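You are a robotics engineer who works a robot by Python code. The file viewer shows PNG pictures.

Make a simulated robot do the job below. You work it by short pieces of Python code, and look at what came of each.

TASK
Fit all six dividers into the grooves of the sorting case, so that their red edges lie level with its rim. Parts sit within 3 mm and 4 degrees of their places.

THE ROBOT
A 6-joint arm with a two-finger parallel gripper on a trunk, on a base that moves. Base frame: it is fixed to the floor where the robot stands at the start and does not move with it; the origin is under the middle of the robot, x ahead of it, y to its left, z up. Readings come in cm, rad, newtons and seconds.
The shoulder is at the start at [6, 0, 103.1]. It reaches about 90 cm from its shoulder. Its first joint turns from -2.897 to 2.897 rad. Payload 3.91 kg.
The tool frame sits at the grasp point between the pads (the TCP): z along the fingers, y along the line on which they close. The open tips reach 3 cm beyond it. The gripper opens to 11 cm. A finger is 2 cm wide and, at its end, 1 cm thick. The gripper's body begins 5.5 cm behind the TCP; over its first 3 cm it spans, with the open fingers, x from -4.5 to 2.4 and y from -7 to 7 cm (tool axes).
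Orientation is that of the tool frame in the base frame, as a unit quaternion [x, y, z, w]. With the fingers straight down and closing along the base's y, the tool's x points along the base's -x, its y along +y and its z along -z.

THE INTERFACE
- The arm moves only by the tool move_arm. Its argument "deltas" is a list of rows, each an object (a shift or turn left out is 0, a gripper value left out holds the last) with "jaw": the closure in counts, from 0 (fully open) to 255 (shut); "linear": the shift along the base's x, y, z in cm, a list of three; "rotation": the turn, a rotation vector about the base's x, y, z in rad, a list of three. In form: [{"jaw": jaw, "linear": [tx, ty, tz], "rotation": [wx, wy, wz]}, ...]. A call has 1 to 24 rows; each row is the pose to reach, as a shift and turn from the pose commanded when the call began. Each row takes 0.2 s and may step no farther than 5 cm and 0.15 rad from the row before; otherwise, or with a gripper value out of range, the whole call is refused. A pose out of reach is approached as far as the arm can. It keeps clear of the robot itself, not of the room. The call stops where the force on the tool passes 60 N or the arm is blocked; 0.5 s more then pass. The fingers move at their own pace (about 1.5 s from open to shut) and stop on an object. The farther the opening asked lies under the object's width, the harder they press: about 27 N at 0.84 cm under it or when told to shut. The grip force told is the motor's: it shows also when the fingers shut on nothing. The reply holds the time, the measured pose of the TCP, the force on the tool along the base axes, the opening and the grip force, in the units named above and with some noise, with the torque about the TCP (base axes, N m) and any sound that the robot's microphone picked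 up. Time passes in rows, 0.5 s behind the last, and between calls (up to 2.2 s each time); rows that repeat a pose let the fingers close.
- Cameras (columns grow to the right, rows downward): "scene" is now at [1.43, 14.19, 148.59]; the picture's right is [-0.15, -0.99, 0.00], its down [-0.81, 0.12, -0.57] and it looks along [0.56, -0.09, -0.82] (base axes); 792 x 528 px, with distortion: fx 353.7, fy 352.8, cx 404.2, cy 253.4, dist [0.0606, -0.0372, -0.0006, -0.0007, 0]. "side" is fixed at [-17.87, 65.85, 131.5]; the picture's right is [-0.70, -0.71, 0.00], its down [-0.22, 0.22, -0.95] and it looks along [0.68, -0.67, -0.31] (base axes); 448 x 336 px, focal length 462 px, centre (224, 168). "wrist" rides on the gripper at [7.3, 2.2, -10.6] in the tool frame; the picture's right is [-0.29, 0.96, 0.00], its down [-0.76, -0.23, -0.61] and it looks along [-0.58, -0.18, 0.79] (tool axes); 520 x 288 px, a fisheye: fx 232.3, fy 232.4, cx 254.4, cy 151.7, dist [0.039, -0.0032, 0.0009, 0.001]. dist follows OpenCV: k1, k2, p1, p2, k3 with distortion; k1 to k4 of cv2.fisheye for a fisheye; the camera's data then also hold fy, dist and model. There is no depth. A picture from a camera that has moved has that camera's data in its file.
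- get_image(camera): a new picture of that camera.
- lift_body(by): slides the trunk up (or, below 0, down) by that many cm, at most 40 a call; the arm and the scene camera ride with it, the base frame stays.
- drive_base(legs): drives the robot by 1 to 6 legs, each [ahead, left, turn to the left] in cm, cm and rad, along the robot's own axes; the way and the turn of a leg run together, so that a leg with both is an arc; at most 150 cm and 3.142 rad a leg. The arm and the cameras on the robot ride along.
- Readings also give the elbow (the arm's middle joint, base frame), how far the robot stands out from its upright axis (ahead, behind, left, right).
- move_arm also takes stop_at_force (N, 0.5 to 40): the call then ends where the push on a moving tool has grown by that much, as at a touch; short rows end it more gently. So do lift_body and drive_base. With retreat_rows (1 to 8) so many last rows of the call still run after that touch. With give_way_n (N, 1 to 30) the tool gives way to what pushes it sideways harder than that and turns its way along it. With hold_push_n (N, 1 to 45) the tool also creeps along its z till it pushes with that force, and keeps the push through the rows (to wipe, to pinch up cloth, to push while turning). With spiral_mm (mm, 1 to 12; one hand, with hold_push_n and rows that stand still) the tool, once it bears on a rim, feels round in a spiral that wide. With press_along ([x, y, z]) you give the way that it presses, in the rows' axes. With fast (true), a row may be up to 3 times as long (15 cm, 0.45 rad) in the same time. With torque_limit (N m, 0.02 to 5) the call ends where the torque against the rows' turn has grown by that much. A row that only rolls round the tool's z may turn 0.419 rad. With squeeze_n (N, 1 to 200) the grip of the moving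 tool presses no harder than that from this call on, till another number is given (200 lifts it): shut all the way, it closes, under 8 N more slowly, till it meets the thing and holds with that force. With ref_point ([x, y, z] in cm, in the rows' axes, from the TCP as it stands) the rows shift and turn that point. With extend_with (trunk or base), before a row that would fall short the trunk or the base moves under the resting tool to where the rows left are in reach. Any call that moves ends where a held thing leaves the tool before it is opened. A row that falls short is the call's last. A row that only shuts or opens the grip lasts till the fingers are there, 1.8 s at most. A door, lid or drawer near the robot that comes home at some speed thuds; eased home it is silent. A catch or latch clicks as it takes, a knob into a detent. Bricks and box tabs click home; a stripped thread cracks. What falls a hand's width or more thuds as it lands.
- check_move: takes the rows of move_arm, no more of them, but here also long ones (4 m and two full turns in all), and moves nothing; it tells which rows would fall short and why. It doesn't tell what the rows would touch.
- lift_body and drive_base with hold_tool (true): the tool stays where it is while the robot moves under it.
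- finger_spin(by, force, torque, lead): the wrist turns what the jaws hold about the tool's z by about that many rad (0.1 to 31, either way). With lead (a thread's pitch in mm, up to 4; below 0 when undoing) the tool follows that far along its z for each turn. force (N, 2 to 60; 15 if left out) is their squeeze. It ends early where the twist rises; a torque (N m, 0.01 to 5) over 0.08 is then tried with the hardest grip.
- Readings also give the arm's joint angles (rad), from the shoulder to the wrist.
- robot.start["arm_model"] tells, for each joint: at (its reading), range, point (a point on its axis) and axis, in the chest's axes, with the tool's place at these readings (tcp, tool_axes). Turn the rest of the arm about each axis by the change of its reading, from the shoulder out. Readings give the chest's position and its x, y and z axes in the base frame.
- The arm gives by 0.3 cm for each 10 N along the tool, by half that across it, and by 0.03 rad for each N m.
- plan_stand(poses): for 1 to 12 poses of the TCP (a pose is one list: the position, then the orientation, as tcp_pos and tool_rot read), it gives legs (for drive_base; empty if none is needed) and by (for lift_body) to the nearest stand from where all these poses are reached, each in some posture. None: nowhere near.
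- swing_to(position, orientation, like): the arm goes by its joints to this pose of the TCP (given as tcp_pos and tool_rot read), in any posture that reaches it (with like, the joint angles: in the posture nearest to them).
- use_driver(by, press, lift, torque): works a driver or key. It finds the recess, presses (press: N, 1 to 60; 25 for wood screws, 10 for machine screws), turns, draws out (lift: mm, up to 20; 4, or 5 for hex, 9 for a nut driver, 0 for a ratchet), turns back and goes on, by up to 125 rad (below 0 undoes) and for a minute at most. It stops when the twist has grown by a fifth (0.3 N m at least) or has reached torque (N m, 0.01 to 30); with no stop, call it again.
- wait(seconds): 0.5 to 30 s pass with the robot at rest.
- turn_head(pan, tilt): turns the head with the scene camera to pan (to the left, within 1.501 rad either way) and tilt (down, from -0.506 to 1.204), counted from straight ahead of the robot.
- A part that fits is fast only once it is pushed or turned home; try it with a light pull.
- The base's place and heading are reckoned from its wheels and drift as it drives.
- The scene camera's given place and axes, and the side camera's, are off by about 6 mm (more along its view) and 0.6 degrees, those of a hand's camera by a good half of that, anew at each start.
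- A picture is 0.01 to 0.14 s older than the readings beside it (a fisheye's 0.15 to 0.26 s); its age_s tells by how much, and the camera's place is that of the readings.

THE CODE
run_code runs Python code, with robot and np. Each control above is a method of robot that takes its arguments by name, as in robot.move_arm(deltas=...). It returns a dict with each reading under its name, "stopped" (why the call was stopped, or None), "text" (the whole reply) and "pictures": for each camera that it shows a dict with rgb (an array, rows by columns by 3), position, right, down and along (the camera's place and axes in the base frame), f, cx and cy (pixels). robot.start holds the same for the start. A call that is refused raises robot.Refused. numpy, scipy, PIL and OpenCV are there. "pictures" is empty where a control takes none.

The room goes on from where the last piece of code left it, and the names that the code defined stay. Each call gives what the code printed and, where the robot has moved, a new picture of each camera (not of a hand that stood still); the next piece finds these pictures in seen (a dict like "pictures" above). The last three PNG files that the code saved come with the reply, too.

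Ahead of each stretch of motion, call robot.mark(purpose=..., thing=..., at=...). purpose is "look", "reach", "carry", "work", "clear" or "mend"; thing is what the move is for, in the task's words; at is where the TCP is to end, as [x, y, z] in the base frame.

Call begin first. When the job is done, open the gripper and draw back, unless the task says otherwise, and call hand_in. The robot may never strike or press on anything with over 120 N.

Request:
begin()

```text
The code runs in /workdir/runs/start0.
t: 0.0
tcp_pos: [29.8, -17.83, 113.77]
tool_rot: [-0.001, 1.0, 0.0, 0.0]
ft_force: [-0.1, 0.0, -0.7]
ft_torque: [0.0, -0.01, 0.01]
opening: 10.98
grip_force: 0.1
joint angles: [0.642, -0.014, 0.0, 1.649, 0.0, 1.506, -0.644]
elbow: [3.1, 2.14, 139.59]
trunk travel left (down, up): [-47.1, 11.9]
robot x, y, heading: [0.39, -0.17, -0.002]
stands out: [35.3, 29.6, 29.6, 29.6]
chest position: [-0.05, 0.04, 102.99]
chest axes: [[1.0, 0.0, 0.0], [0.0, 1.0, -0.0002], [0.0, 0.0002, 1.0]]
head pan, tilt: [-0.15, 0.967]
at 0 s; pictures: scene, wrist, side
```

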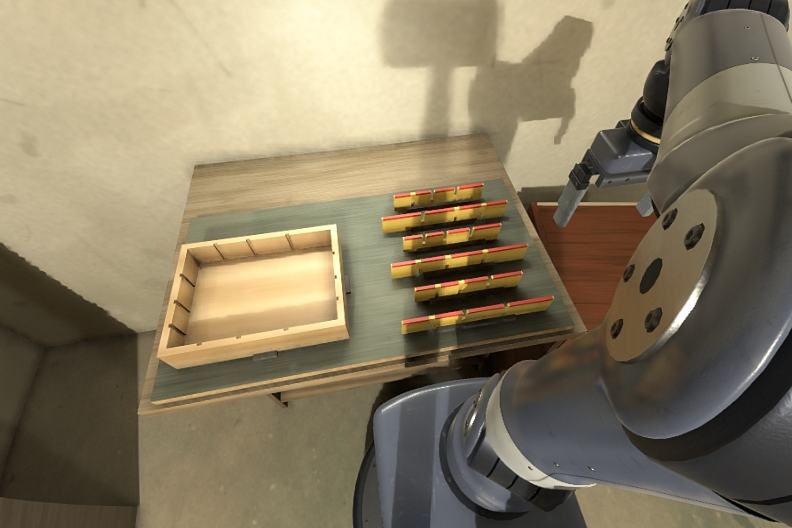

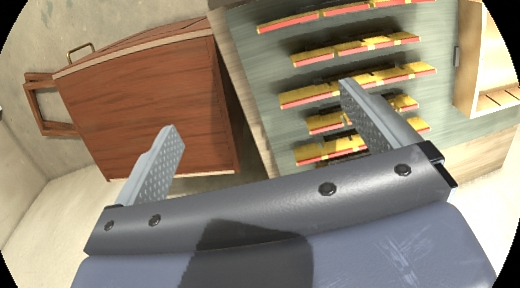

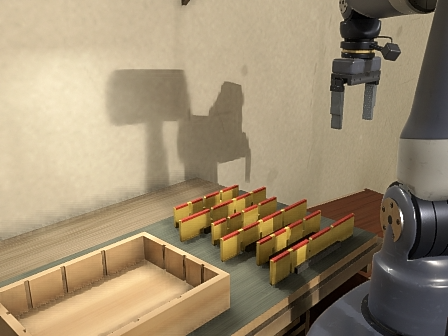

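```python
import cv2, os
from PIL import Image
print(robot.start.keys())
print(robot.start['text'])
print(robot.start['arm_model'])
P=robot.start['pictures']
for k,v in P.items():
    print(k,{a:(b if a!='rgb' else b.shape) for a,b in v.items()})
def crop(img,x0,y0,x1,y1,s,name):
    c=img[y0:y1,x0:x1]
    c=cv2.resize(c,None,fx=s,fy=s,interpolation=cv2.INTER_CUBIC)
    Image.fromarray(c).save(name)
crop(P['scene']['rgb'],370,170,570,350,6,'a.png')
crop(P['scene']['rgb'],145,210,365,380,6,'b.png')
crop(P['side']['rgb'],160,170,370,300,6,'c.png')
print(os.getcwd(),os.listdir('.'))
```

```text
dict_keys(['stopped', 'text', 't', 'tcp_pos', 'tool_rot', 'ft_force', 'ft_torque', 'opening', 'grip_force', 'joint angles', 'elbow', 'trunk travel left (down, up)', 'robot x, y, heading', 'stands out', 'chest position', 'chest axes', 'head pan, tilt', 'pictures', 'arm_model'])
t: 0.0
tcp_pos: [29.8, -17.83, 113.77]
tool_rot: [-0.001, 1.0, 0.0, 0.0]
ft_force: [-0.1, 0.0, -0.7]
ft_torque: [0.0, -0.01, 0.01]
opening: 10.98
grip_force: 0.1
joint angles: [0.642, -0.014, 0.0, 1.649, 0.0, 1.506, -0.644]
elbow: [3.1, 2.14, 139.59]
trunk travel left (down, up): [-47.1, 11.9]
robot x, y, heading: [0.39, -0.17, -0.002]
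stands out: [35.3, 29.6, 29.6, 29.6]
chest position: [-0.05, 0.04, 102.99]
chest axes: [[1.0, 0.0, 0.0], [0.0, 1.0, -0.0002], [0.0, 0.0002, 1.0]]
head pan, tilt: [-0.15, 0.967]
{'at': [0.64315, -0.01466, 0.0, 1.64986, 0.0, 1.50639, -0.64315], 'range': [[-2.86234, 2.86234], [-1.46608, 2.05949], [0.0, 0.0], [0.03491, 2.6529], [-2.86234, 2.86234], [-2.00713, 2.00713], [-3.00197, 3.00197]], 'point': [[6.0, -0.02, -16.55], [6.0, -0.02, 0.02], [5.87, 0.07, 10.94], [3.17, 2.09, 36.37], [11.6, -4.23, 32.68], [29.85, -17.9, 31.21], [29.85, -17.9, 24.21]], 'axis': [[0.0, 0.0002, -1.0], [0.5997, 0.8002, 0.0002], [0.0, 0.0, 0.0], [0.5997, 0.8002, 0.0002], [0.7986, -0.5984, -0.0645], [0.5997, 0.8002, 0.0001], [0.0, 0.0002, -1.0]], 'slides': [False, False, False, False, False, False, False], 'tcp': [29.85, -17.9, 10.71], 'tool_axes': [[-1.0, 0.0, 0.0], [0.0, 1.0, 0.0002], [0.0, 0.0002, -1.0]]}
scene {'position': array([  1.43,  14.19, 148.59]), 'right': array([-1.498e-01, -9.887e-01,  2.000e-04]), 'down': array([-0.8136,  0.1232, -0.5683]), 'along': array([ 0.5618, -0.0853, -0.8228]), 'f': 353.7, 'cx': 404.2, 'cy': 253.4, 'fy': 352.8, 'dist': array([ 0.0606, -0.0372, -0.0006, -0.0007,  0.    ]), 'model': 'radial', 'age_s': 0.029, 'rgb': (528, 792, 3)}
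wrist {'position': array([ 22.56, -15.53, 124.39]), 'right': array([ 2.904e-01,  9.569e-01, -2.000e-04]), 'down': array([ 0.7596, -0.2304,  0.6082]), 'along': array([ 0.5819, -0.1768, -0.7938]), 'f': 232.3, 'cx': 254.4, 'cy': 151.7, 'fy': 232.4, 'dist': array([ 0.039 , -0.0032,  0.0009,  0.001 ]), 'model': 'fisheye', 'age_s': 0.179, 'rgb': (288, 520, 3)}
side {'position': array([-17.87,  65.85, 131.5 ]), 'right': array([-0.7023, -0.7119,  0.    ]), 'down': array([-0.2211,  0.2181, -0.9505]), 'along': array([ 0.6767, -0.6675, -0.3106]), 'f': 461.6, 'cx': 224.0, 'cy': 168.0, 'age_s': 0.032, 'rgb': (336, 448, 3)}
/workdir/runs/start0 ['now.json', '.link', '.new', 'a.png', '.mark', 'c.png', '.shown', 'printed.txt', 'pics', 'b.png']
at 0 s; pictures: a.png, b.png, c.png
```

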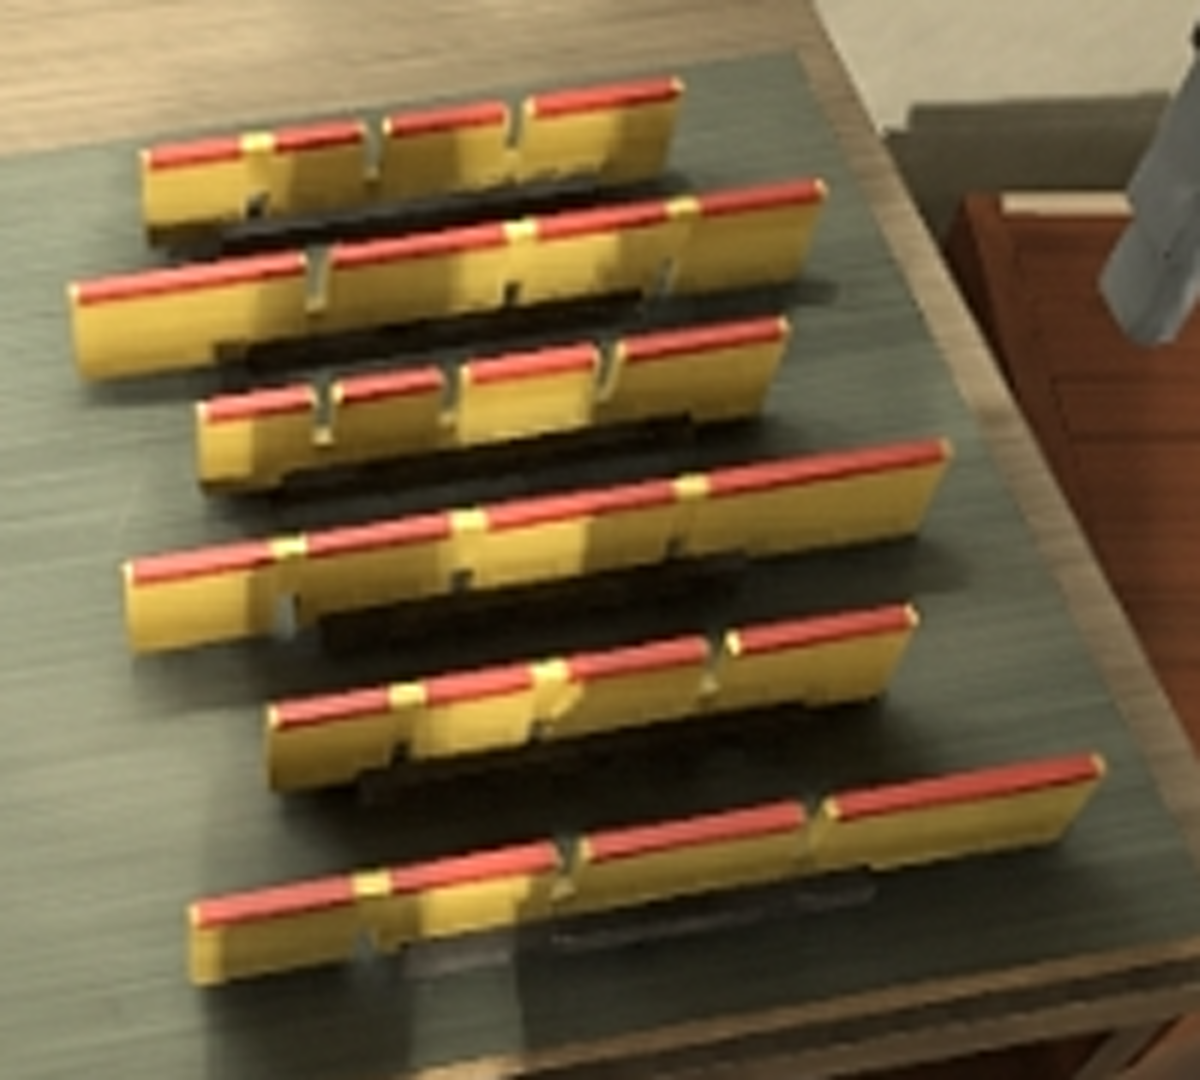

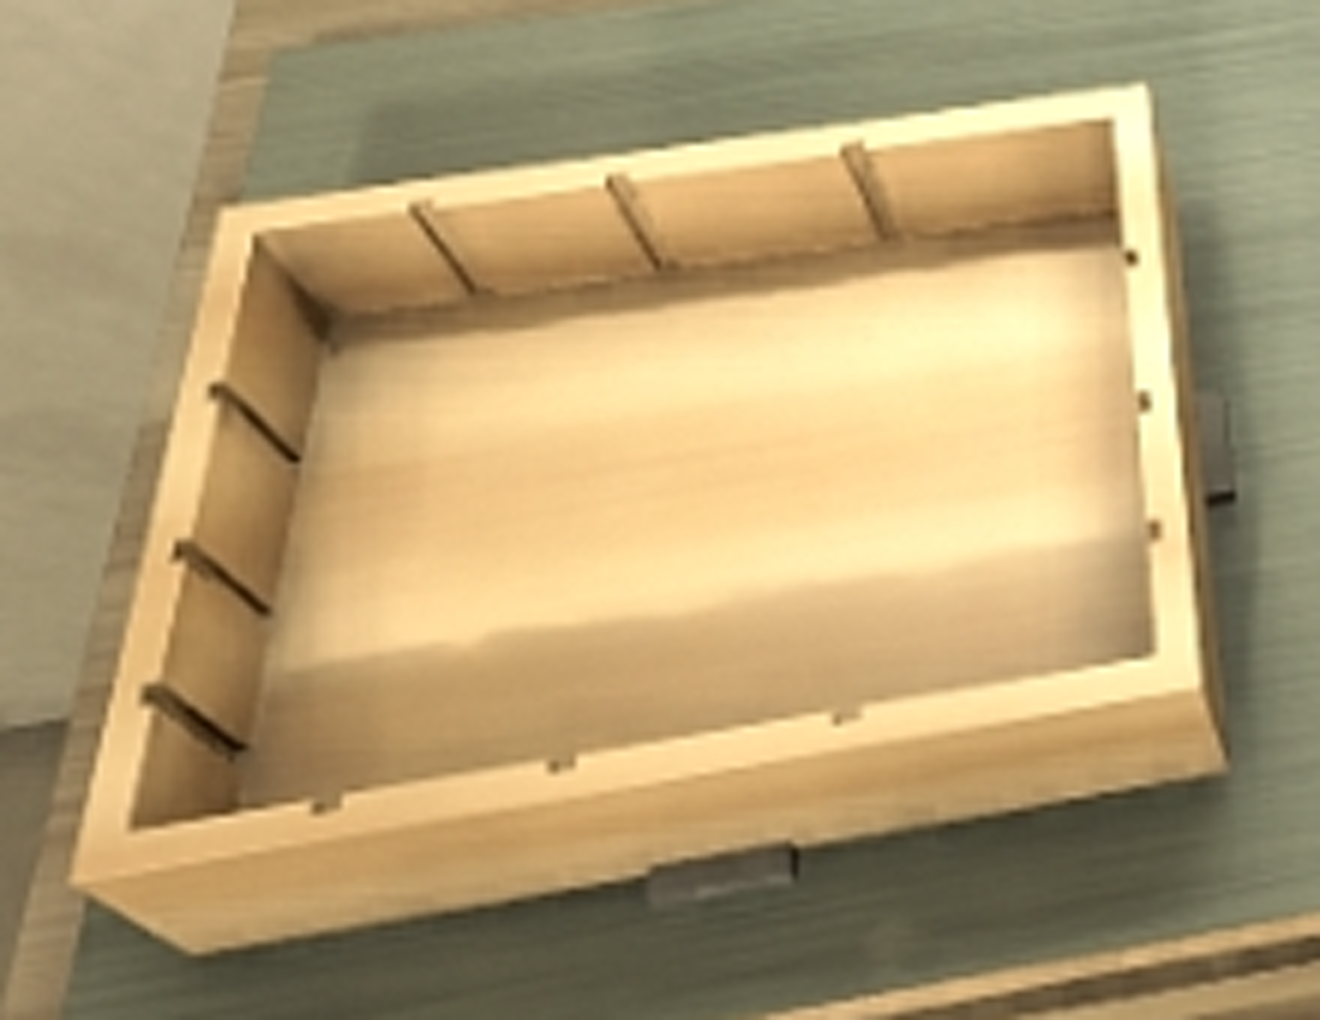

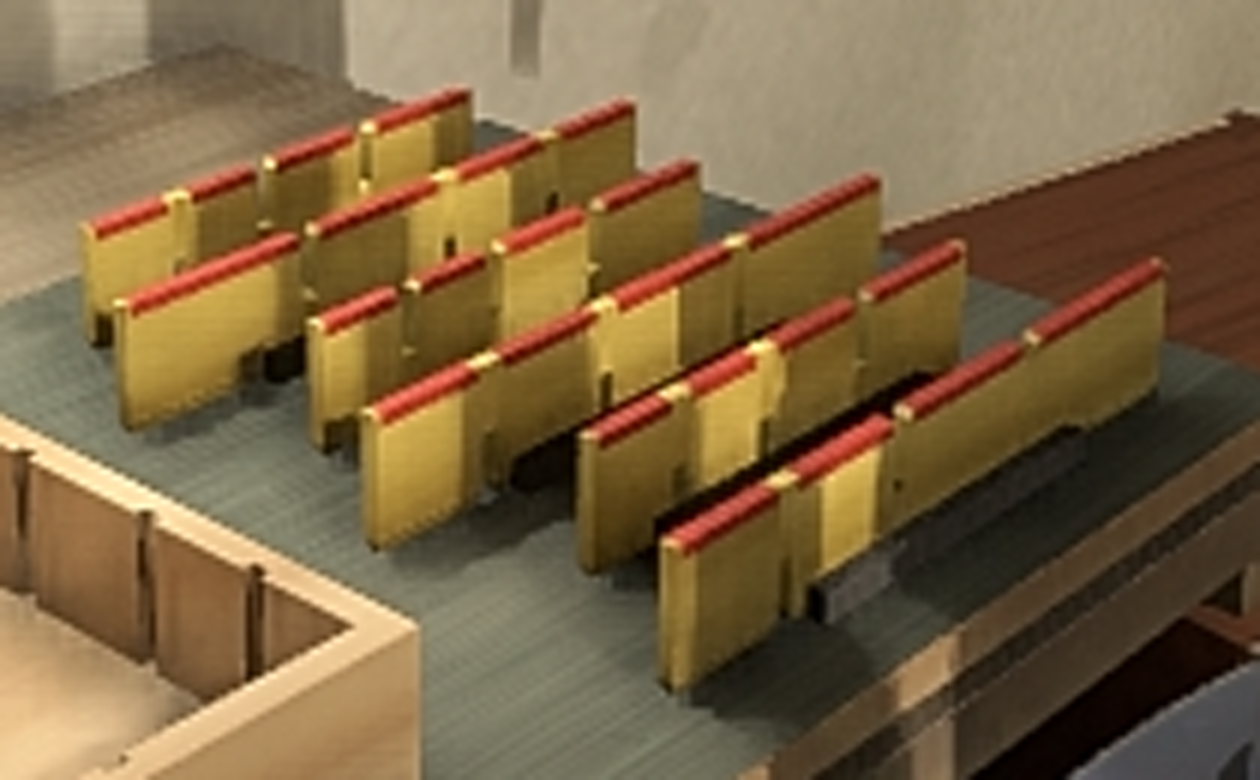

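```python
from scipy.spatial.transform import Rotation as R
def avg(cam,n=6):
    ims=[];p=None
    for i in range(n):
        r=robot.get_image(camera=cam); p=r['pictures'][cam]; ims.append(p['rgb'].astype(np.float32))
    q=dict(p); q['f32']=np.mean(ims,0); q['rgb']=np.clip(q['f32']+.5,0,255).astype(np.uint8); q['sd']=np.std(ims,0).mean()
    q['r']={k:v for k,v in r.items() if k!='pictures'}
    return q
S0={c:avg(c,8) for c in ['scene','side','wrist']}
for c in S0: print(c,S0[c]['sd'],S0[c]['position'],S0[c]['right'],S0[c]['along'])
print(S0['wrist']['r'])
crop(S0['wrist']['rgb'],230,0,520,190,5,'a.png')
crop(S0['side']['rgb'],0,220,240,336,6,'b.png')
```

```text
scene 0.70177585 [  1.43  14.19 148.59] [-1.498e-01 -9.887e-01  2.000e-04] [ 0.5618 -0.0853 -0.8228]
side 0.69352436 [-17.87  65.85 131.5 ] [-0.7023 -0.7119  0.    ] [ 0.6767 -0.6675 -0.3106]
wrist 4.2314744 [ 22.56 -15.53 124.39] [ 2.904e-01  9.569e-01 -2.000e-04] [ 0.5819 -0.1768 -0.7938]
{'stopped': None, 'text': 'taken', 'taken': ''}
at 0 s; pictures: a.png, b.png
```

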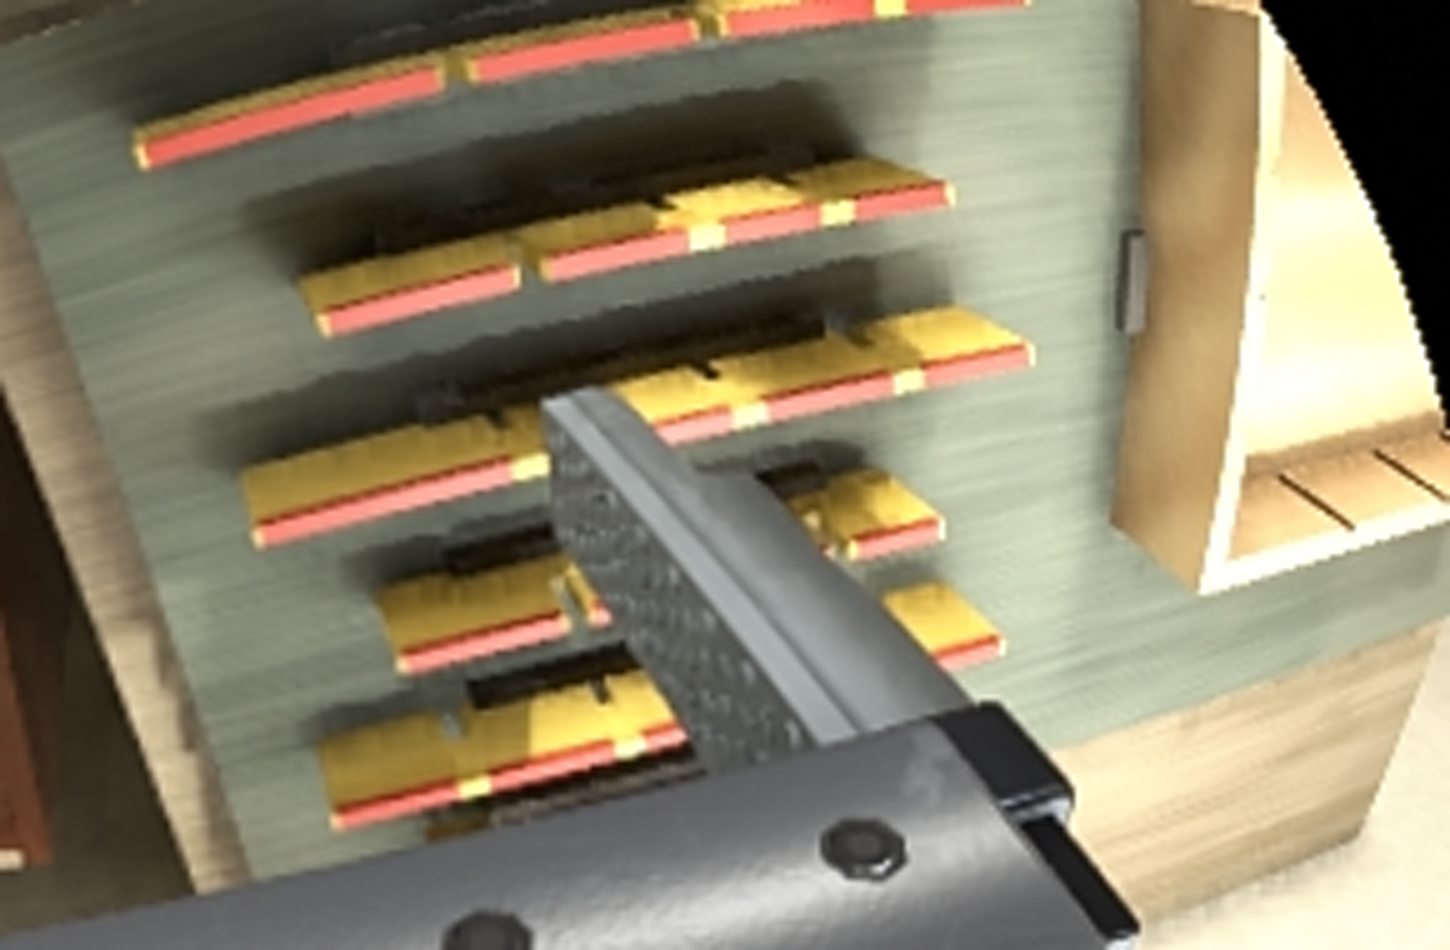

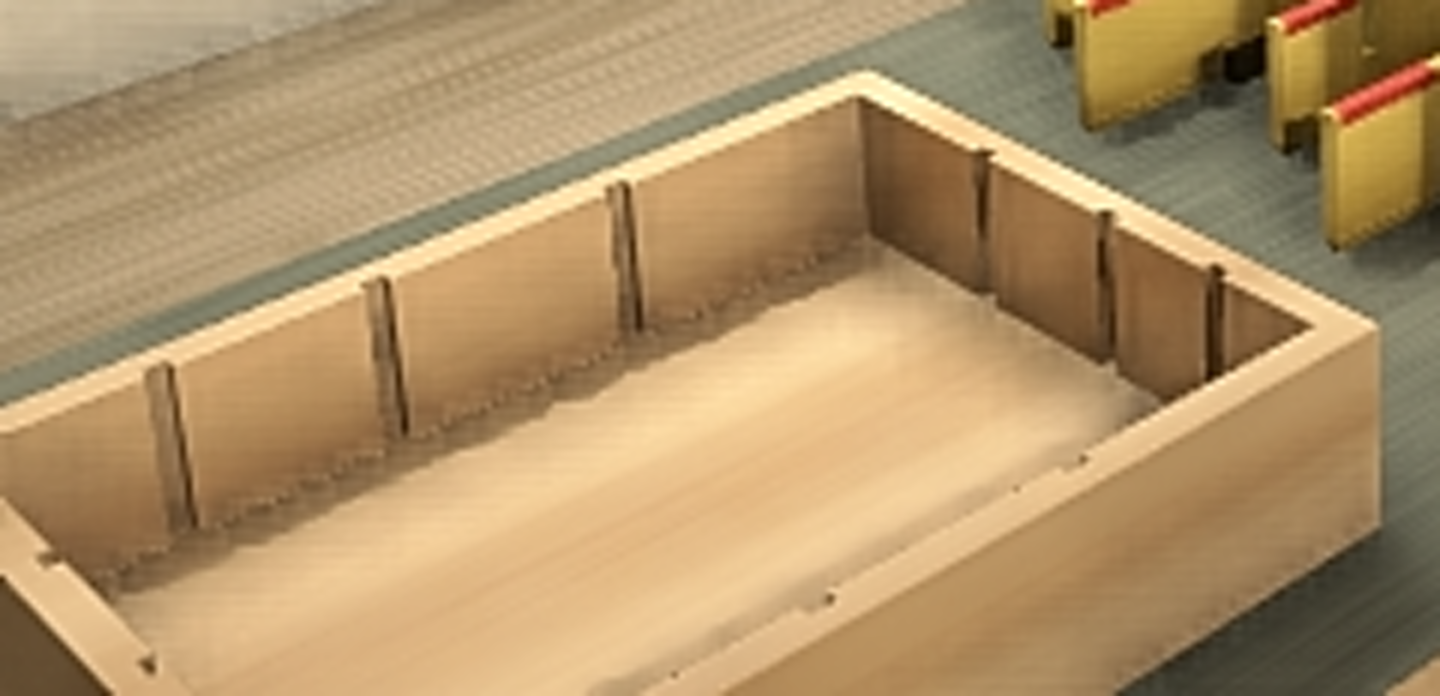

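```python
from scipy.optimize import least_squares
def camR(c): 
    M=np.array([c['right'],c['down'],c['along']],float)
    u,s,vt=np.linalg.svd(M); return u@vt
def proj_c(c,Xc):
    Xc=np.atleast_2d(Xc)
    f=c['f'];fy=c.get('fy',f);m=c.get('model')
    if m=='fisheye':
        r=np.hypot(Xc[:,0],Xc[:,1])+1e-12; th=np.arctan2(r,Xc[:,2]);k=c['dist']
        td=th*(1+k[0]*th**2+k[1]*th**4+k[2]*th**6+k[3]*th**8)
        x=Xc[:,0]/r*td;y=Xc[:,1]/r*td
    else:
        x=Xc[:,0]/Xc[:,2];y=Xc[:,1]/Xc[:,2]
        if m=='radial':
            k1,k2,p1,p2,k3=c['dist'];r2=x*x+y*y;d=1+k1*r2+k2*r2**2+k3*r2**3
            x,y=x*d+2*p1*x*y+p2*(r2+2*x*x),y*d+p1*(r2+2*y*y)+2*p2*x*y
    return np.stack([c['cx']+f*x,c['cy']+fy*y],1)
def proj(c,X): return proj_c(c,(np.atleast_2d(X)-c['position'])@camR(c).T)
def ray(c,uv):
    uv=np.atleast_2d(np.array(uv,float));f=c['f'];fy=c.get('fy',f);m=c.get('model')
    x=(uv[:,0]-c['cx'])/f;y=(uv[:,1]-c['cy'])/fy
    if m=='fisheye':
        td=np.hypot(x,y)+1e-12;th=td.copy();k=c['dist']
        for i in range(30): th=td/(1+k[0]*th**2+k[1]*th**4+k[2]*th**6+k[3]*th**8)
        d=np.stack([x/td*np.sin(th),y/td*np.sin(th),np.cos(th)],1)
    else:
        if m=='radial':
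            K=np.array([[f,0,c['cx']],[0,fy,c['cy']],[0,0,1]])
            p=cv2.undistortPoints(uv.reshape(-1,1,2),K,np.array(c['dist'])).reshape(-1,2);x,y=p[:,0],p[:,1]
        d=np.stack([x,y,np.ones_like(x)],1);d/=np.linalg.norm(d,axis=1)[:,None]
    return d@camR(c)
def onz(c,uv,z):
    d=ray(c,uv);t=(z-c['position'][2])/d[:,2];return c['position']+d*t[:,None]
def tri(obs):
    A=np.zeros((3,3));b=np.zeros(3)
    for c,uv in obs:
        d=ray(c,uv)[0];M=np.eye(3)-np.outer(d,d);A+=M;b+=M@c['position']
    X=np.linalg.solve(A,b);return X,[np.round(proj(c,X)[0]-uv,1) for c,uv in obs]
def z2(x0,y0,s): return lambda X,Y: np.array([x0+(X+.5)/s-.5,y0+(Y+.5)/s-.5])
sa=z2(370,170,6);sb=z2(145,210,6);sc=z2(160,170,6);wa=z2(230,0,5);sd=z2(0,220,6)
np.set_printoptions(precision=2,suppress=True,linewidth=160)
sn,si,wr=S0['scene'],S0['side'],S0['wrist']
pts={
'caseFR':[(sn,sb(1147,84)),(si,sd(865,68)),(wr,wa(1202,592))],
'caseNR':[(sn,sb(1199,687)),(si,sd(1380,325))],
'caseNRb':[(sn,sb(1227,768)),(si,sd(1381,524))],
'caseFRi':[(sn,sb(1114,120)),(si,sd(858,96))],
'caseNRi':[(sn,sb(1155,654)),(si,sd(1316,325))],
'floorFR':[(sn,sb(1120,212)),(si,sd(870,234))],
'D6L':[(sn,sa(192,910)),(si,sc(668,540))],
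'D6R':[(sn,sa(1103,762)),(si,sc(1160,259)),(wr,wa(138,158))],
'D5L':[(sn,sa(270,712)),(si,sc(585,432)),(wr,wa(954,194))],
'D5R':[(sn,sa(914,610)),(si,sc(960,241)),(wr,wa(321,326))],
'D4L':[(sn,sa(125,568)),(si,sc(368,411)),(wr,wa(1034,353))],
'D4R':[(sn,sa(949,444)),(si,sc(874,174)),(wr,wa(256,538))],
'D3L':[(sn,sa(198,408)),(si,sc(314,321)),(wr,wa(943,530))],
'D3R':[(sn,sa(786,322)),(si,sc(694,160)),(wr,wa(399,665))],
'D2L':[(sn,sa(70,290)),(si,sc(120,302)),(wr,wa(1004,646))],
'D2R':[(sn,sa(825,184)),(si,sc(630,100)),(wr,wa(333,823))],
'D1L':[(sn,sa(141,155)),(si,sc(85,227))],
'D1R':[(sn,sa(681,83)),(si,sc(467,89))],
}
for k,o in pts.items(): print(k,*tri(o))
```

```text
caseFR [49.13 21.06 93.22] [array([-0.5, -2.2]), array([-0.1, -0.4]), array([-0.8, -2.5])]
caseNR [26.67 20.51 93.23] [array([-0.5, -0.7]), array([0.8, 0.4])]
caseNRb [26.66 20.48 87.18] [array([-0.3, -0.6]), array([0.6, 0.4])]
caseFRi [47.53 22.26 93.02] [array([-0.6, -0.8]), array([0.8, 0.6])]
caseNRi [27.87 21.68 93.21] [array([-0.5, -0.7]), array([0.8, 0.5])]
floorFR [46.74 22.74 88.81] [array([-0.2, -0.4]), array([0.4, 0.3])]
D6L [26.2  10.96 92.16] [array([-0.5, -0.7]), array([0.8, 0.4])]
D6R [ 26.9  -16.49  92.19] [array([ 0.2, -0.8]), array([-0.2,  0.3]), array([-0.2, -0.9])]
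D5L [32.4   7.69 92.18] [array([-0.6, -1.6]), array([0.1, 0.1]), array([-0.8, -1.8])]
D5R [ 32.83 -12.87  92.17] [array([ 0.4, -0.8]), array([-0.4,  0.2]), array([-0.1, -1.2])]
D4L [38.27 11.32 92.1 ] [array([-0.3, -1.5]), array([-0.1, -0. ]), array([-0.7, -1.8])]
D4R [ 38.96 -16.25  92.02] [array([ 0.4, -1. ]), array([-0.2,  0.3]), array([ 0. , -1.2])]
D3L [44.4   7.94 92.01] [array([ 0.3, -1.9]), array([-0.4,  0.2]), array([-0.3, -2.2])]
D3R [ 44.88 -12.65  91.94] [array([ 0.6, -1.1]), array([-0.3,  0.2]), array([ 0.1, -1.4])]
D2L [50.23 11.58 92.03] [array([ 0.3, -2.1]), array([-0.5, -0.1]), array([-0.3, -2.5])]
D2R [ 51.04 -16.07  91.89] [array([ 0.8, -1.5]), array([-0.3,  0.2]), array([ 0.2, -1.7])]
D1L [55.73  8.47 92.13] [array([-0.3, -0.4]), array([0.4, 0.3])]
D1R [ 56.23 -11.96  92.11] [array([-0.1, -0.1]), array([0.1, 0.1])]
at 0 s; pictures: none, as the robot has not moved
```

```python
def rect(c,z,xr,yr,ppc=40,name=None,grid=True,lines=None):
    # top view: up = +x, left = +y
    H=int((xr[1]-xr[0])*ppc);W=int((yr[1]-yr[0])*ppc)
    xs=xr[1]-(np.arange(H)+.5)/ppc; ys=yr[1]-(np.arange(W)+.5)/ppc
    X,Y=np.meshgrid(xs,ys,indexing='ij')
    uv=proj(c,np.stack([X.ravel(),Y.ravel(),np.full(X.size,z)],1)).reshape(H,W,2).astype(np.float32)
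    im=cv2.remap(c['rgb'],uv[...,0],uv[...,1],cv2.INTER_CUBIC)
    if grid:
        for x in range(int(np.ceil(xr[0])),int(xr[1])+1):
            r=int((xr[1]-x)*ppc); cv2.line(im,(0,r),(10,r),(0,255,255),1); cv2.putText(im,str(x),(12,r+4),0,.4,(0,255,255),1)
            for y in range(int(np.ceil(yr[0])),int(yr[1])+1):
                q=int((yr[1]-y)*ppc); cv2.circle(im,(q,r),1,(0,120,255),-1)
        for y in range(int(np.ceil(yr[0])),int(yr[1])+1):
            q=int((yr[1]-y)*ppc); cv2.line(im,(q,0),(q,10),(0,255,255),1); cv2.putText(im,str(y),(q-8,22),0,.4,(0,255,255),1)
    if name: Image.fromarray(im).save(name)
    return im
rect(sn,93.15,(24,52),(18,54),40,'a.png');
rect(sn,92.1,(23,59),(-19,14),36,'b.png');
```

```text
at 0 s; pictures: a.png, b.png
```

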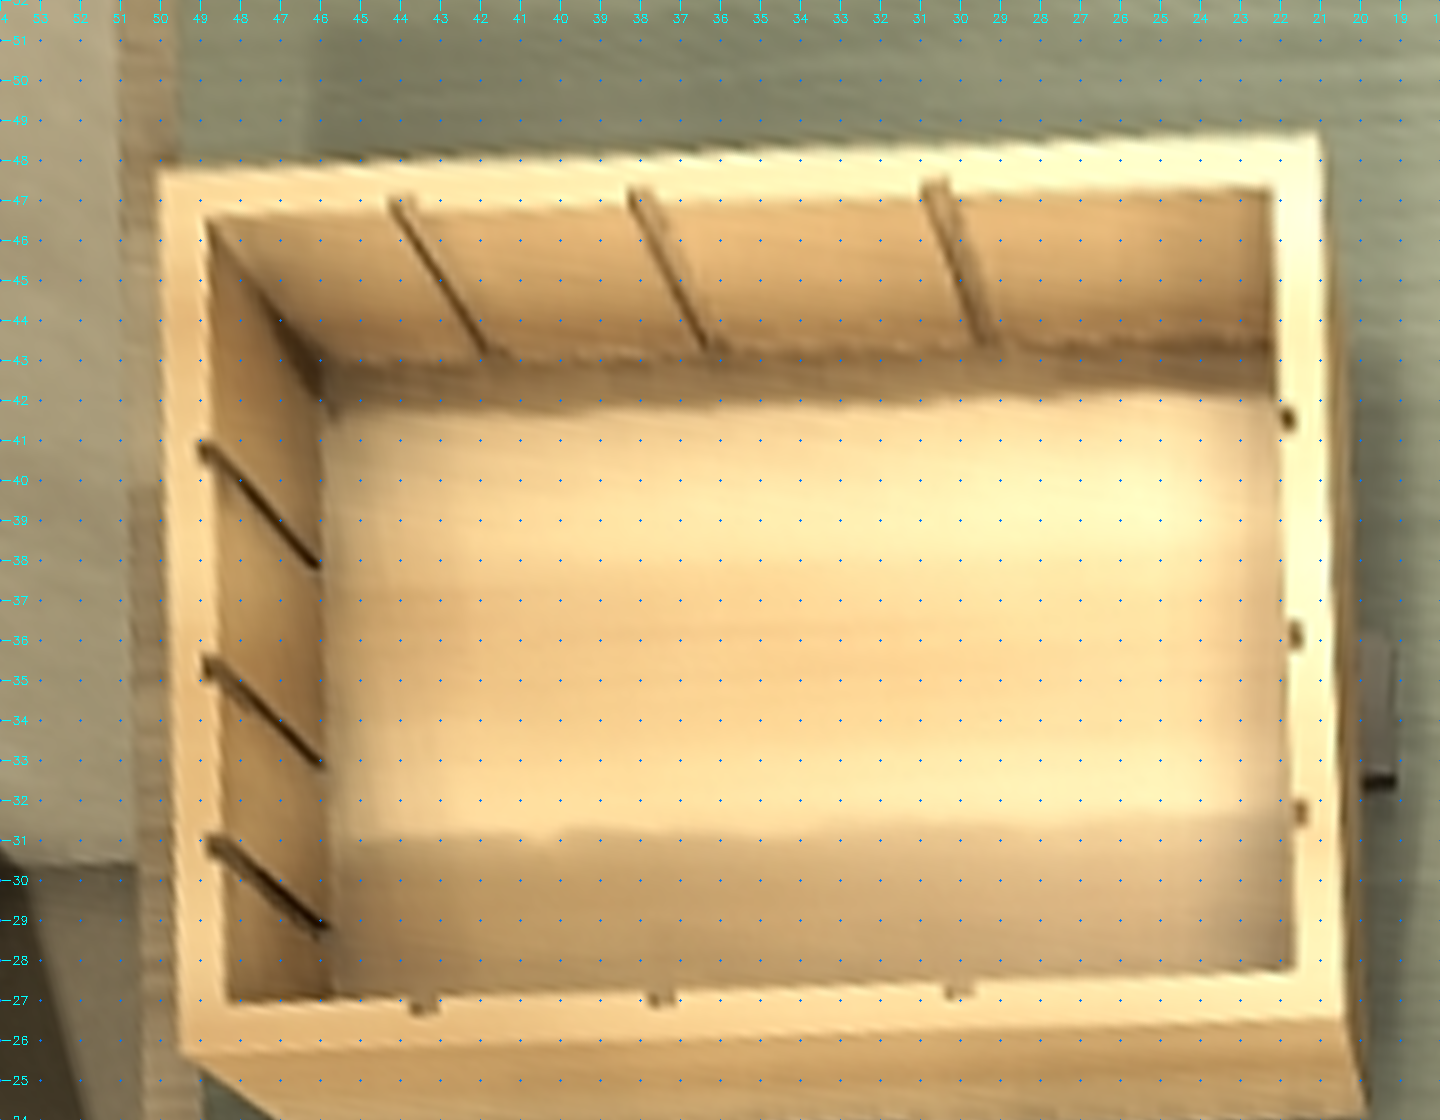

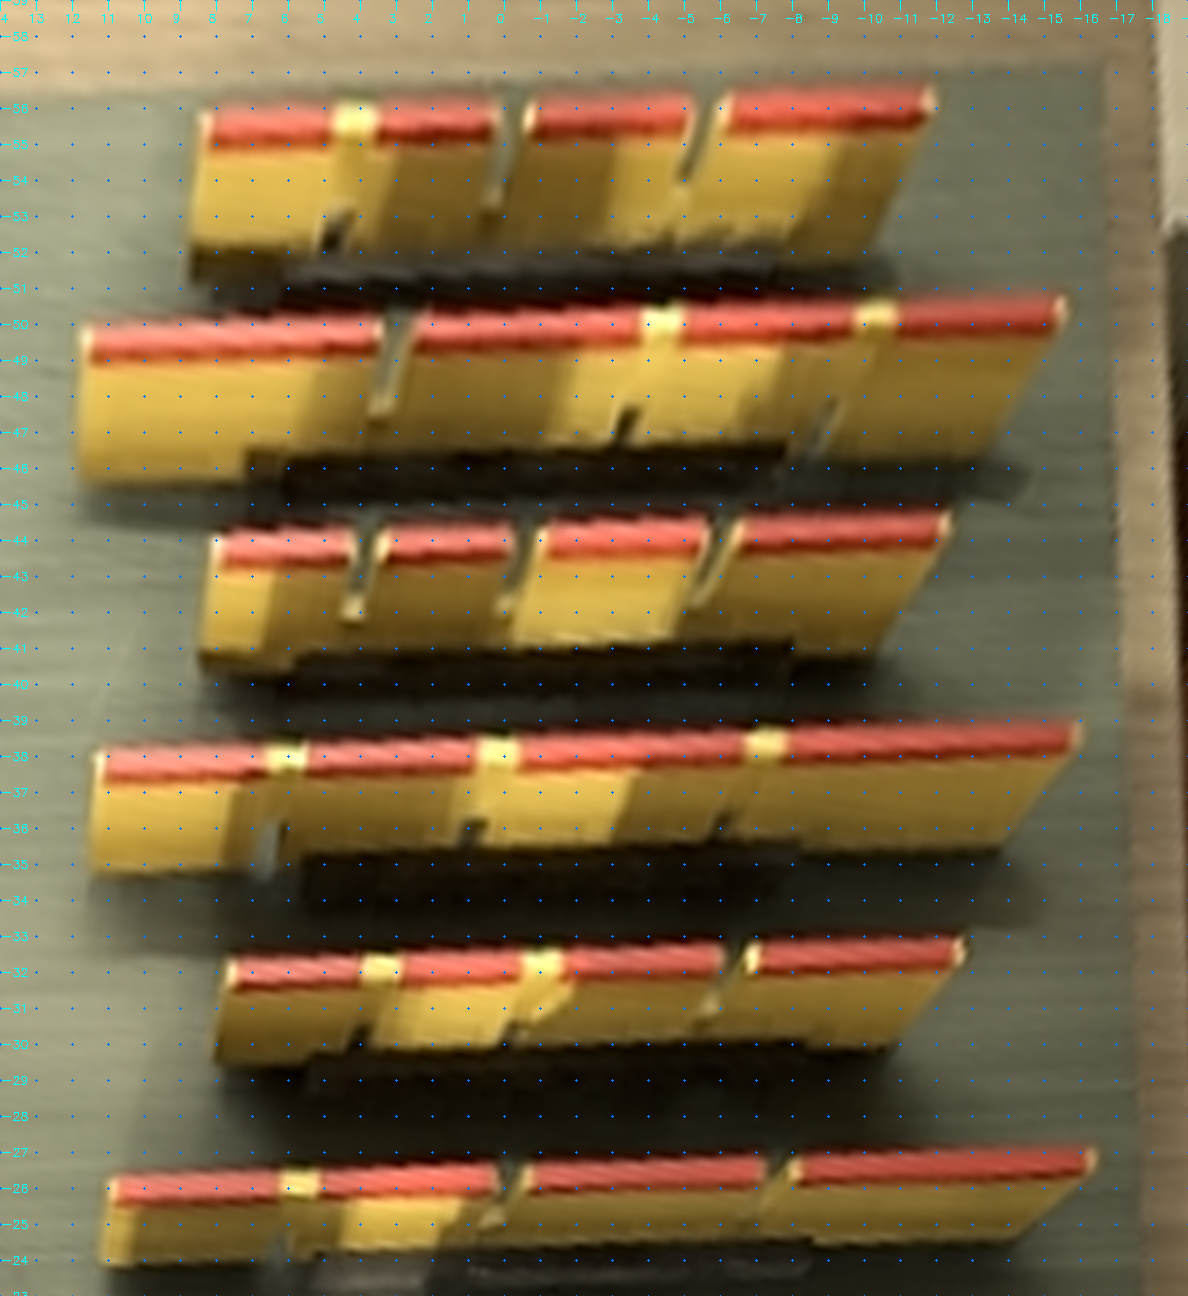

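```python
R0=np.array([[-1,0,0],[0,1,0],[0,0,-1.]])  # columns: tool axes at yaw 0
def Rz(a): return R.from_rotvec([0,0,a]).as_matrix()
def toolR(yaw): return Rz(yaw)@R0
def pose7(p,yaw): return list(map(float,p))+list(map(float,R.from_matrix(toolR(yaw)).as_quat()))
d=np.radians
ps=[pose7([44.6,-3,93],d(-88.5)),pose7([26.5,-3,93],d(-88.5)),pose7([26.5,-3,104],d(91.5)),pose7([56,-2,93],d(-88.5)),pose7([37.5,43.7,94],d(1.5)),pose7([37.5,43.7,104],d(1.5)),pose7([31.3,35,94],d(91.5)),pose7([31.3,35,94],d(-88.5)),pose7([41,35,94],d(-88.5))]
print(robot.plan_stand(poses=ps)['text'])
p0=np.array(robot.start['tcp_pos'])
for p,y in [([44.6,-3,93],-88.5),([26.5,-3,93],-88.5),([26.5,-3,93],91.5),([37.5,43.7,94],1.5),([31.3,35,94],-88.5)]:
    print(robot.check_move(deltas=[{'linear':list(np.array(p)-p0),'rotation':[0,0,d(y)]}])['text'])
print(open('now.json').read()[:1500])
```

```text
legs: []
by: 0.0
every row is in reach
every row is in reach
every row is in reach
every row is in reach
every row is in reach
{"scene": "pics/001_scene", "wrist": "pics/001_wrist", "side": "pics/001_side"}
at 0 s; pictures: scene, wrist, side
```

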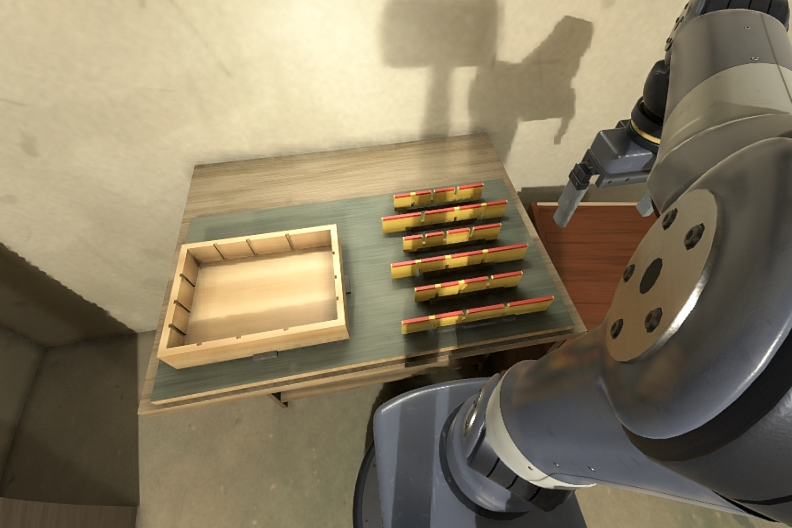

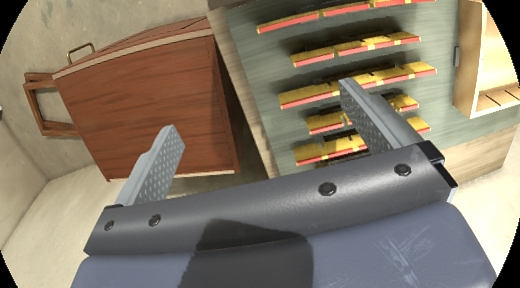

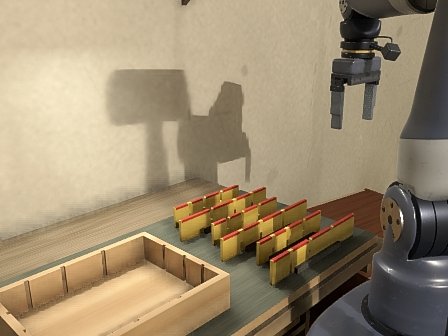

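```python
cmd={'p':np.array([29.83,-17.8,113.77]),'R':R0.copy(),'jaw':0}
LOG=[]
def jaw_for(o): return int(round(255*(1-o/11.0)))
def show(r):
    print({k:r.get(k) for k in ['t','stopped','tcp_pos','tool_rot','ft_force','ft_torque','opening','grip_force']})
    ex=[l for l in r['text'].split('\n') if l.split(':')[0] not in ['t','tcp_pos','tool_rot','ft_force','ft_torque','opening','grip_force','joint angles','elbow','trunk travel left (down, up)','robot x, y, heading','stands out','chest position','chest axes','head pan, tilt']]
    if ex: print('  ',ex)
def send(poses,**kw):
    rows=[]
    for p,Rm,j in poses:
        row={'linear':[float(v) for v in (np.array(p)-cmd['p'])],'rotation':[float(v) for v in R.from_matrix(Rm@cmd['R'].T).as_rotvec()]}
        if j is not None: row['jaw']=int(j)
        rows.append(row)
    r=robot.move_arm(deltas=rows,**kw)
    if r['stopped'] or 'hold_push_n' in kw or 'give_way_n' in kw:
        cmd['p']=np.array(r['tcp_pos'],float);cmd['R']=R.from_quat(r['tool_rot']).as_matrix()
    else:
        cmd['p']=np.array(poses[-1][0],float);cmd['R']=poses[-1][1].copy()
    LOG.append({k:v for k,v in r.items() if k!='pictures'}); show(r)
    return r
def path(way,Rend=None,jaw=None,v=3.5,w=0.12,rot_span=(0,1),blend=4.0,nmin=2,jaw_from=0.0):
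    # polyline with rounded corners, eased in and out
    pts=[cmd['p']]+[np.array(q,float) for q in way]
    dense=[pts[0]]
    for i in range(1,len(pts)-1):
        a,b,c=pts[i-1],pts[i],pts[i+1]
        la,lc=np.linalg.norm(a-b),np.linalg.norm(c-b)
        ra=min(blend,la*(1 if i==1 else .5));rc=min(blend,lc*(1 if i==len(pts)-2 else .5))
        s=b+(a-b)/la*ra;e=b+(c-b)/lc*rc
        for t in np.linspace(0,1,15): dense.append((1-t)**2*s+2*t*(1-t)*b+t*t*e)
    dense.append(pts[-1]);dense=np.array(dense)
    L=np.r_[0,np.cumsum(np.linalg.norm(np.diff(dense,axis=0),axis=1)+1e-9)]
    Rend=cmd['R'] if Rend is None else Rend
    rv=R.from_matrix(Rend@cmd['R'].T).as_rotvec()
    def ease(t,a=.25):
        vm=1/(1-a)
        return np.where(t<a,vm*t*t/(2*a),np.where(t>1-a,1-vm*(1-t)**2/(2*a),vm*(t-a/2)))
    for n in range(nmin,25):
        s=ease(np.arange(n+1)/n)
        Pp=np.stack([np.interp(s*L[-1],L,dense[:,k]) for k in range(3)],1)
        u=np.clip((s-rot_span[0])/(rot_span[1]-rot_span[0]),0,1)
        if np.linalg.norm(np.diff(Pp,axis=0),axis=1).max()<=v and np.diff(u).max()*np.linalg.norm(rv)<=w: break
    return [(Pp[i],R.from_rotvec(rv*u[i]).as_matrix()@cmd['R'],(jaw if s[i]>=jaw_from else None)) for i in range(1,n+1)]
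SH={'s0':S0}
Cn=camR(S0['wrist'])@R0   # camera axes in tool frame (rows), refined below
ph=np.arctan2(0.2904,0.9569); al=np.arctan2(0.6082,0.7938)
e=np.array([np.cos(ph),np.sin(ph),0]);ez=np.array([0,0,1.])
Cn=np.array([[-np.sin(ph),np.cos(ph),0],-np.cos(al)*e-np.sin(al)*ez,-np.sin(al)*e+np.cos(al)*ez])
cn=np.array([7.27,2.21,-10.6])
def handpose(c):
    Rt=camR(c).T@Cn
    return c['position']-Rt@cn,Rt
def ypr(Rt):
    yaw=np.arctan2(-Rt[1,0],-Rt[0,0]); tilt=R.from_matrix(Rt@toolR(yaw).T).as_rotvec()
    return np.degrees(np.r_[tilt[:2],yaw])
def snap(name,n=8):
    s={c:avg(c,n if c=='wrist' else 3) for c in ['scene','side','wrist']};SH[name]=s
    p,Rt=handpose(s['wrist']);s['p']=p;s['R']=Rt
    print(name,'hand',p,ypr(Rt),'cmd',cmd['p'],ypr(cmd['R']),'scene',s['scene']['position'])
    return s
S0['p'],S0['R']=handpose(S0['wrist']);print(S0['p'],ypr(S0['R']))
tgt=[44.5,-2.9,104]
robot.mark(purpose='reach',thing='first short divider',at=[44.5,-2.9,93.2])
r=send(path([tgt],toolR(d(-88.5)),jaw=jaw_for(3.4)))
s=snap('h1')
```

```text
[ 29.83 -17.74 113.79] [-0.01  0.   -0.  ]
{'t': 4.7, 'stopped': None, 'tcp_pos': [44.53, -2.86, 104.01], 'tool_rot': [0.698, 0.716, -0.001, 0.0], 'ft_force': [0.0, -1.0, 1.1], 'ft_torque': [0.0, 0.01, -0.02], 'opening': 3.37, 'grip_force': 0.1}
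   ["joints allow a turn about the tool's z of: [1.396, -4.363]"]
h1 hand [ 44.4   -2.92 104.06] [ -0.2    0.06 -88.45] cmd [ 44.5  -2.9 104. ] [  0.    0.  -88.5] scene [  1.49  14.21 148.59]
at 5 s; pictures: scene, wrist, side
```

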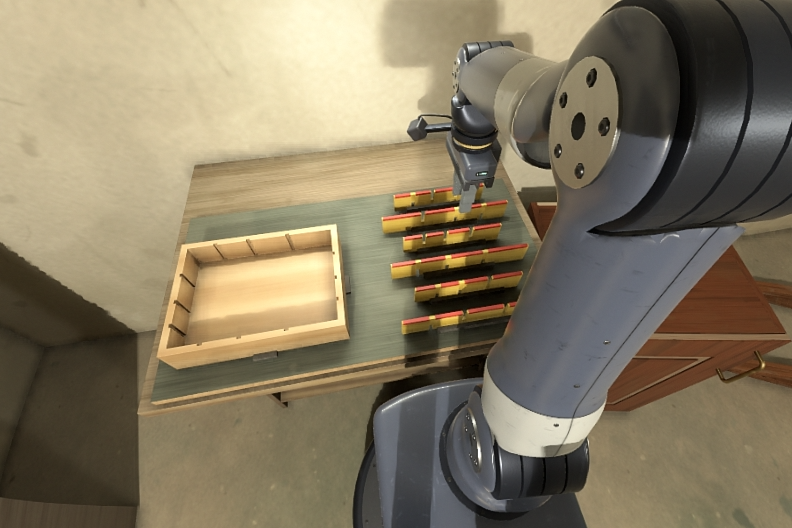

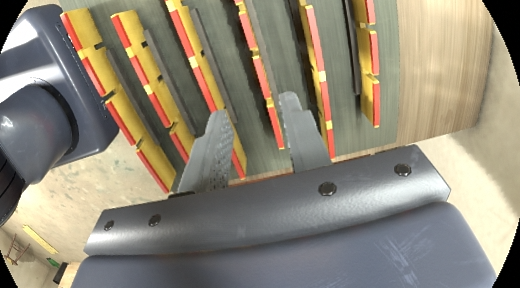

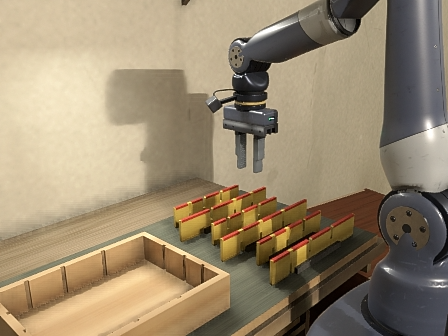

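```python
print(r['text'])
print(r['pictures'].keys())
for src in [r['pictures'],seen]:
    if 'wrist' in src:
        p,Rt=handpose(src['wrist']);print(p,ypr(Rt),src['wrist']['position'])
for i in range(3):
    g=robot.get_image(camera='wrist')['pictures']['wrist'];p,Rt=handpose(g);print(p,ypr(Rt),g['position'])
crop(s['wrist']['rgb'],40,0,400,210,4,'a.png')
rect(s['wrist'],92.1,(23,59),(-19,14),36,'b.png');
```

```text
t: 4.7
tcp_pos: [44.53, -2.86, 104.01]
tool_rot: [0.698, 0.716, -0.001, 0.0]
ft_force: [0.0, -1.0, 1.1]
ft_torque: [0.0, 0.01, -0.02]
opening: 3.37
grip_force: 0.1
joint angles: [0.075, 0.304, 0.0, 1.611, -0.003, 1.227, 1.47]
elbow: [14.04, -0.62, 138.83]
joints allow a turn about the tool's z of: [1.396, -4.363]
trunk travel left (down, up): [-47.1, 11.9]
robot x, y, heading: [0.39, -0.17, -0.002]
stands out: [50.2, 29.6, 29.6, 29.6]
chest position: [-0.0, 0.06, 102.99]
chest axes: [[1.0, 0.0, -0.0004], [0.0, 1.0, -0.0004], [0.0004, 0.0004, 1.0]]
head pan, tilt: [-0.15, 0.967]
dict_keys([])
[ 44.4   -2.92 104.06] [ -0.2    0.06 -88.45] [ 46.42   4.44 114.63]
[ 44.4   -2.92 104.06] [ -0.2    0.06 -88.45] [ 46.42   4.44 114.63]
[ 44.4   -2.92 104.06] [ -0.2    0.06 -88.45] [ 46.42   4.44 114.63]
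[ 44.4   -2.92 104.06] [ -0.2    0.06 -88.45] [ 46.42   4.44 114.63]
at 5 s; pictures: a.png, b.png
```

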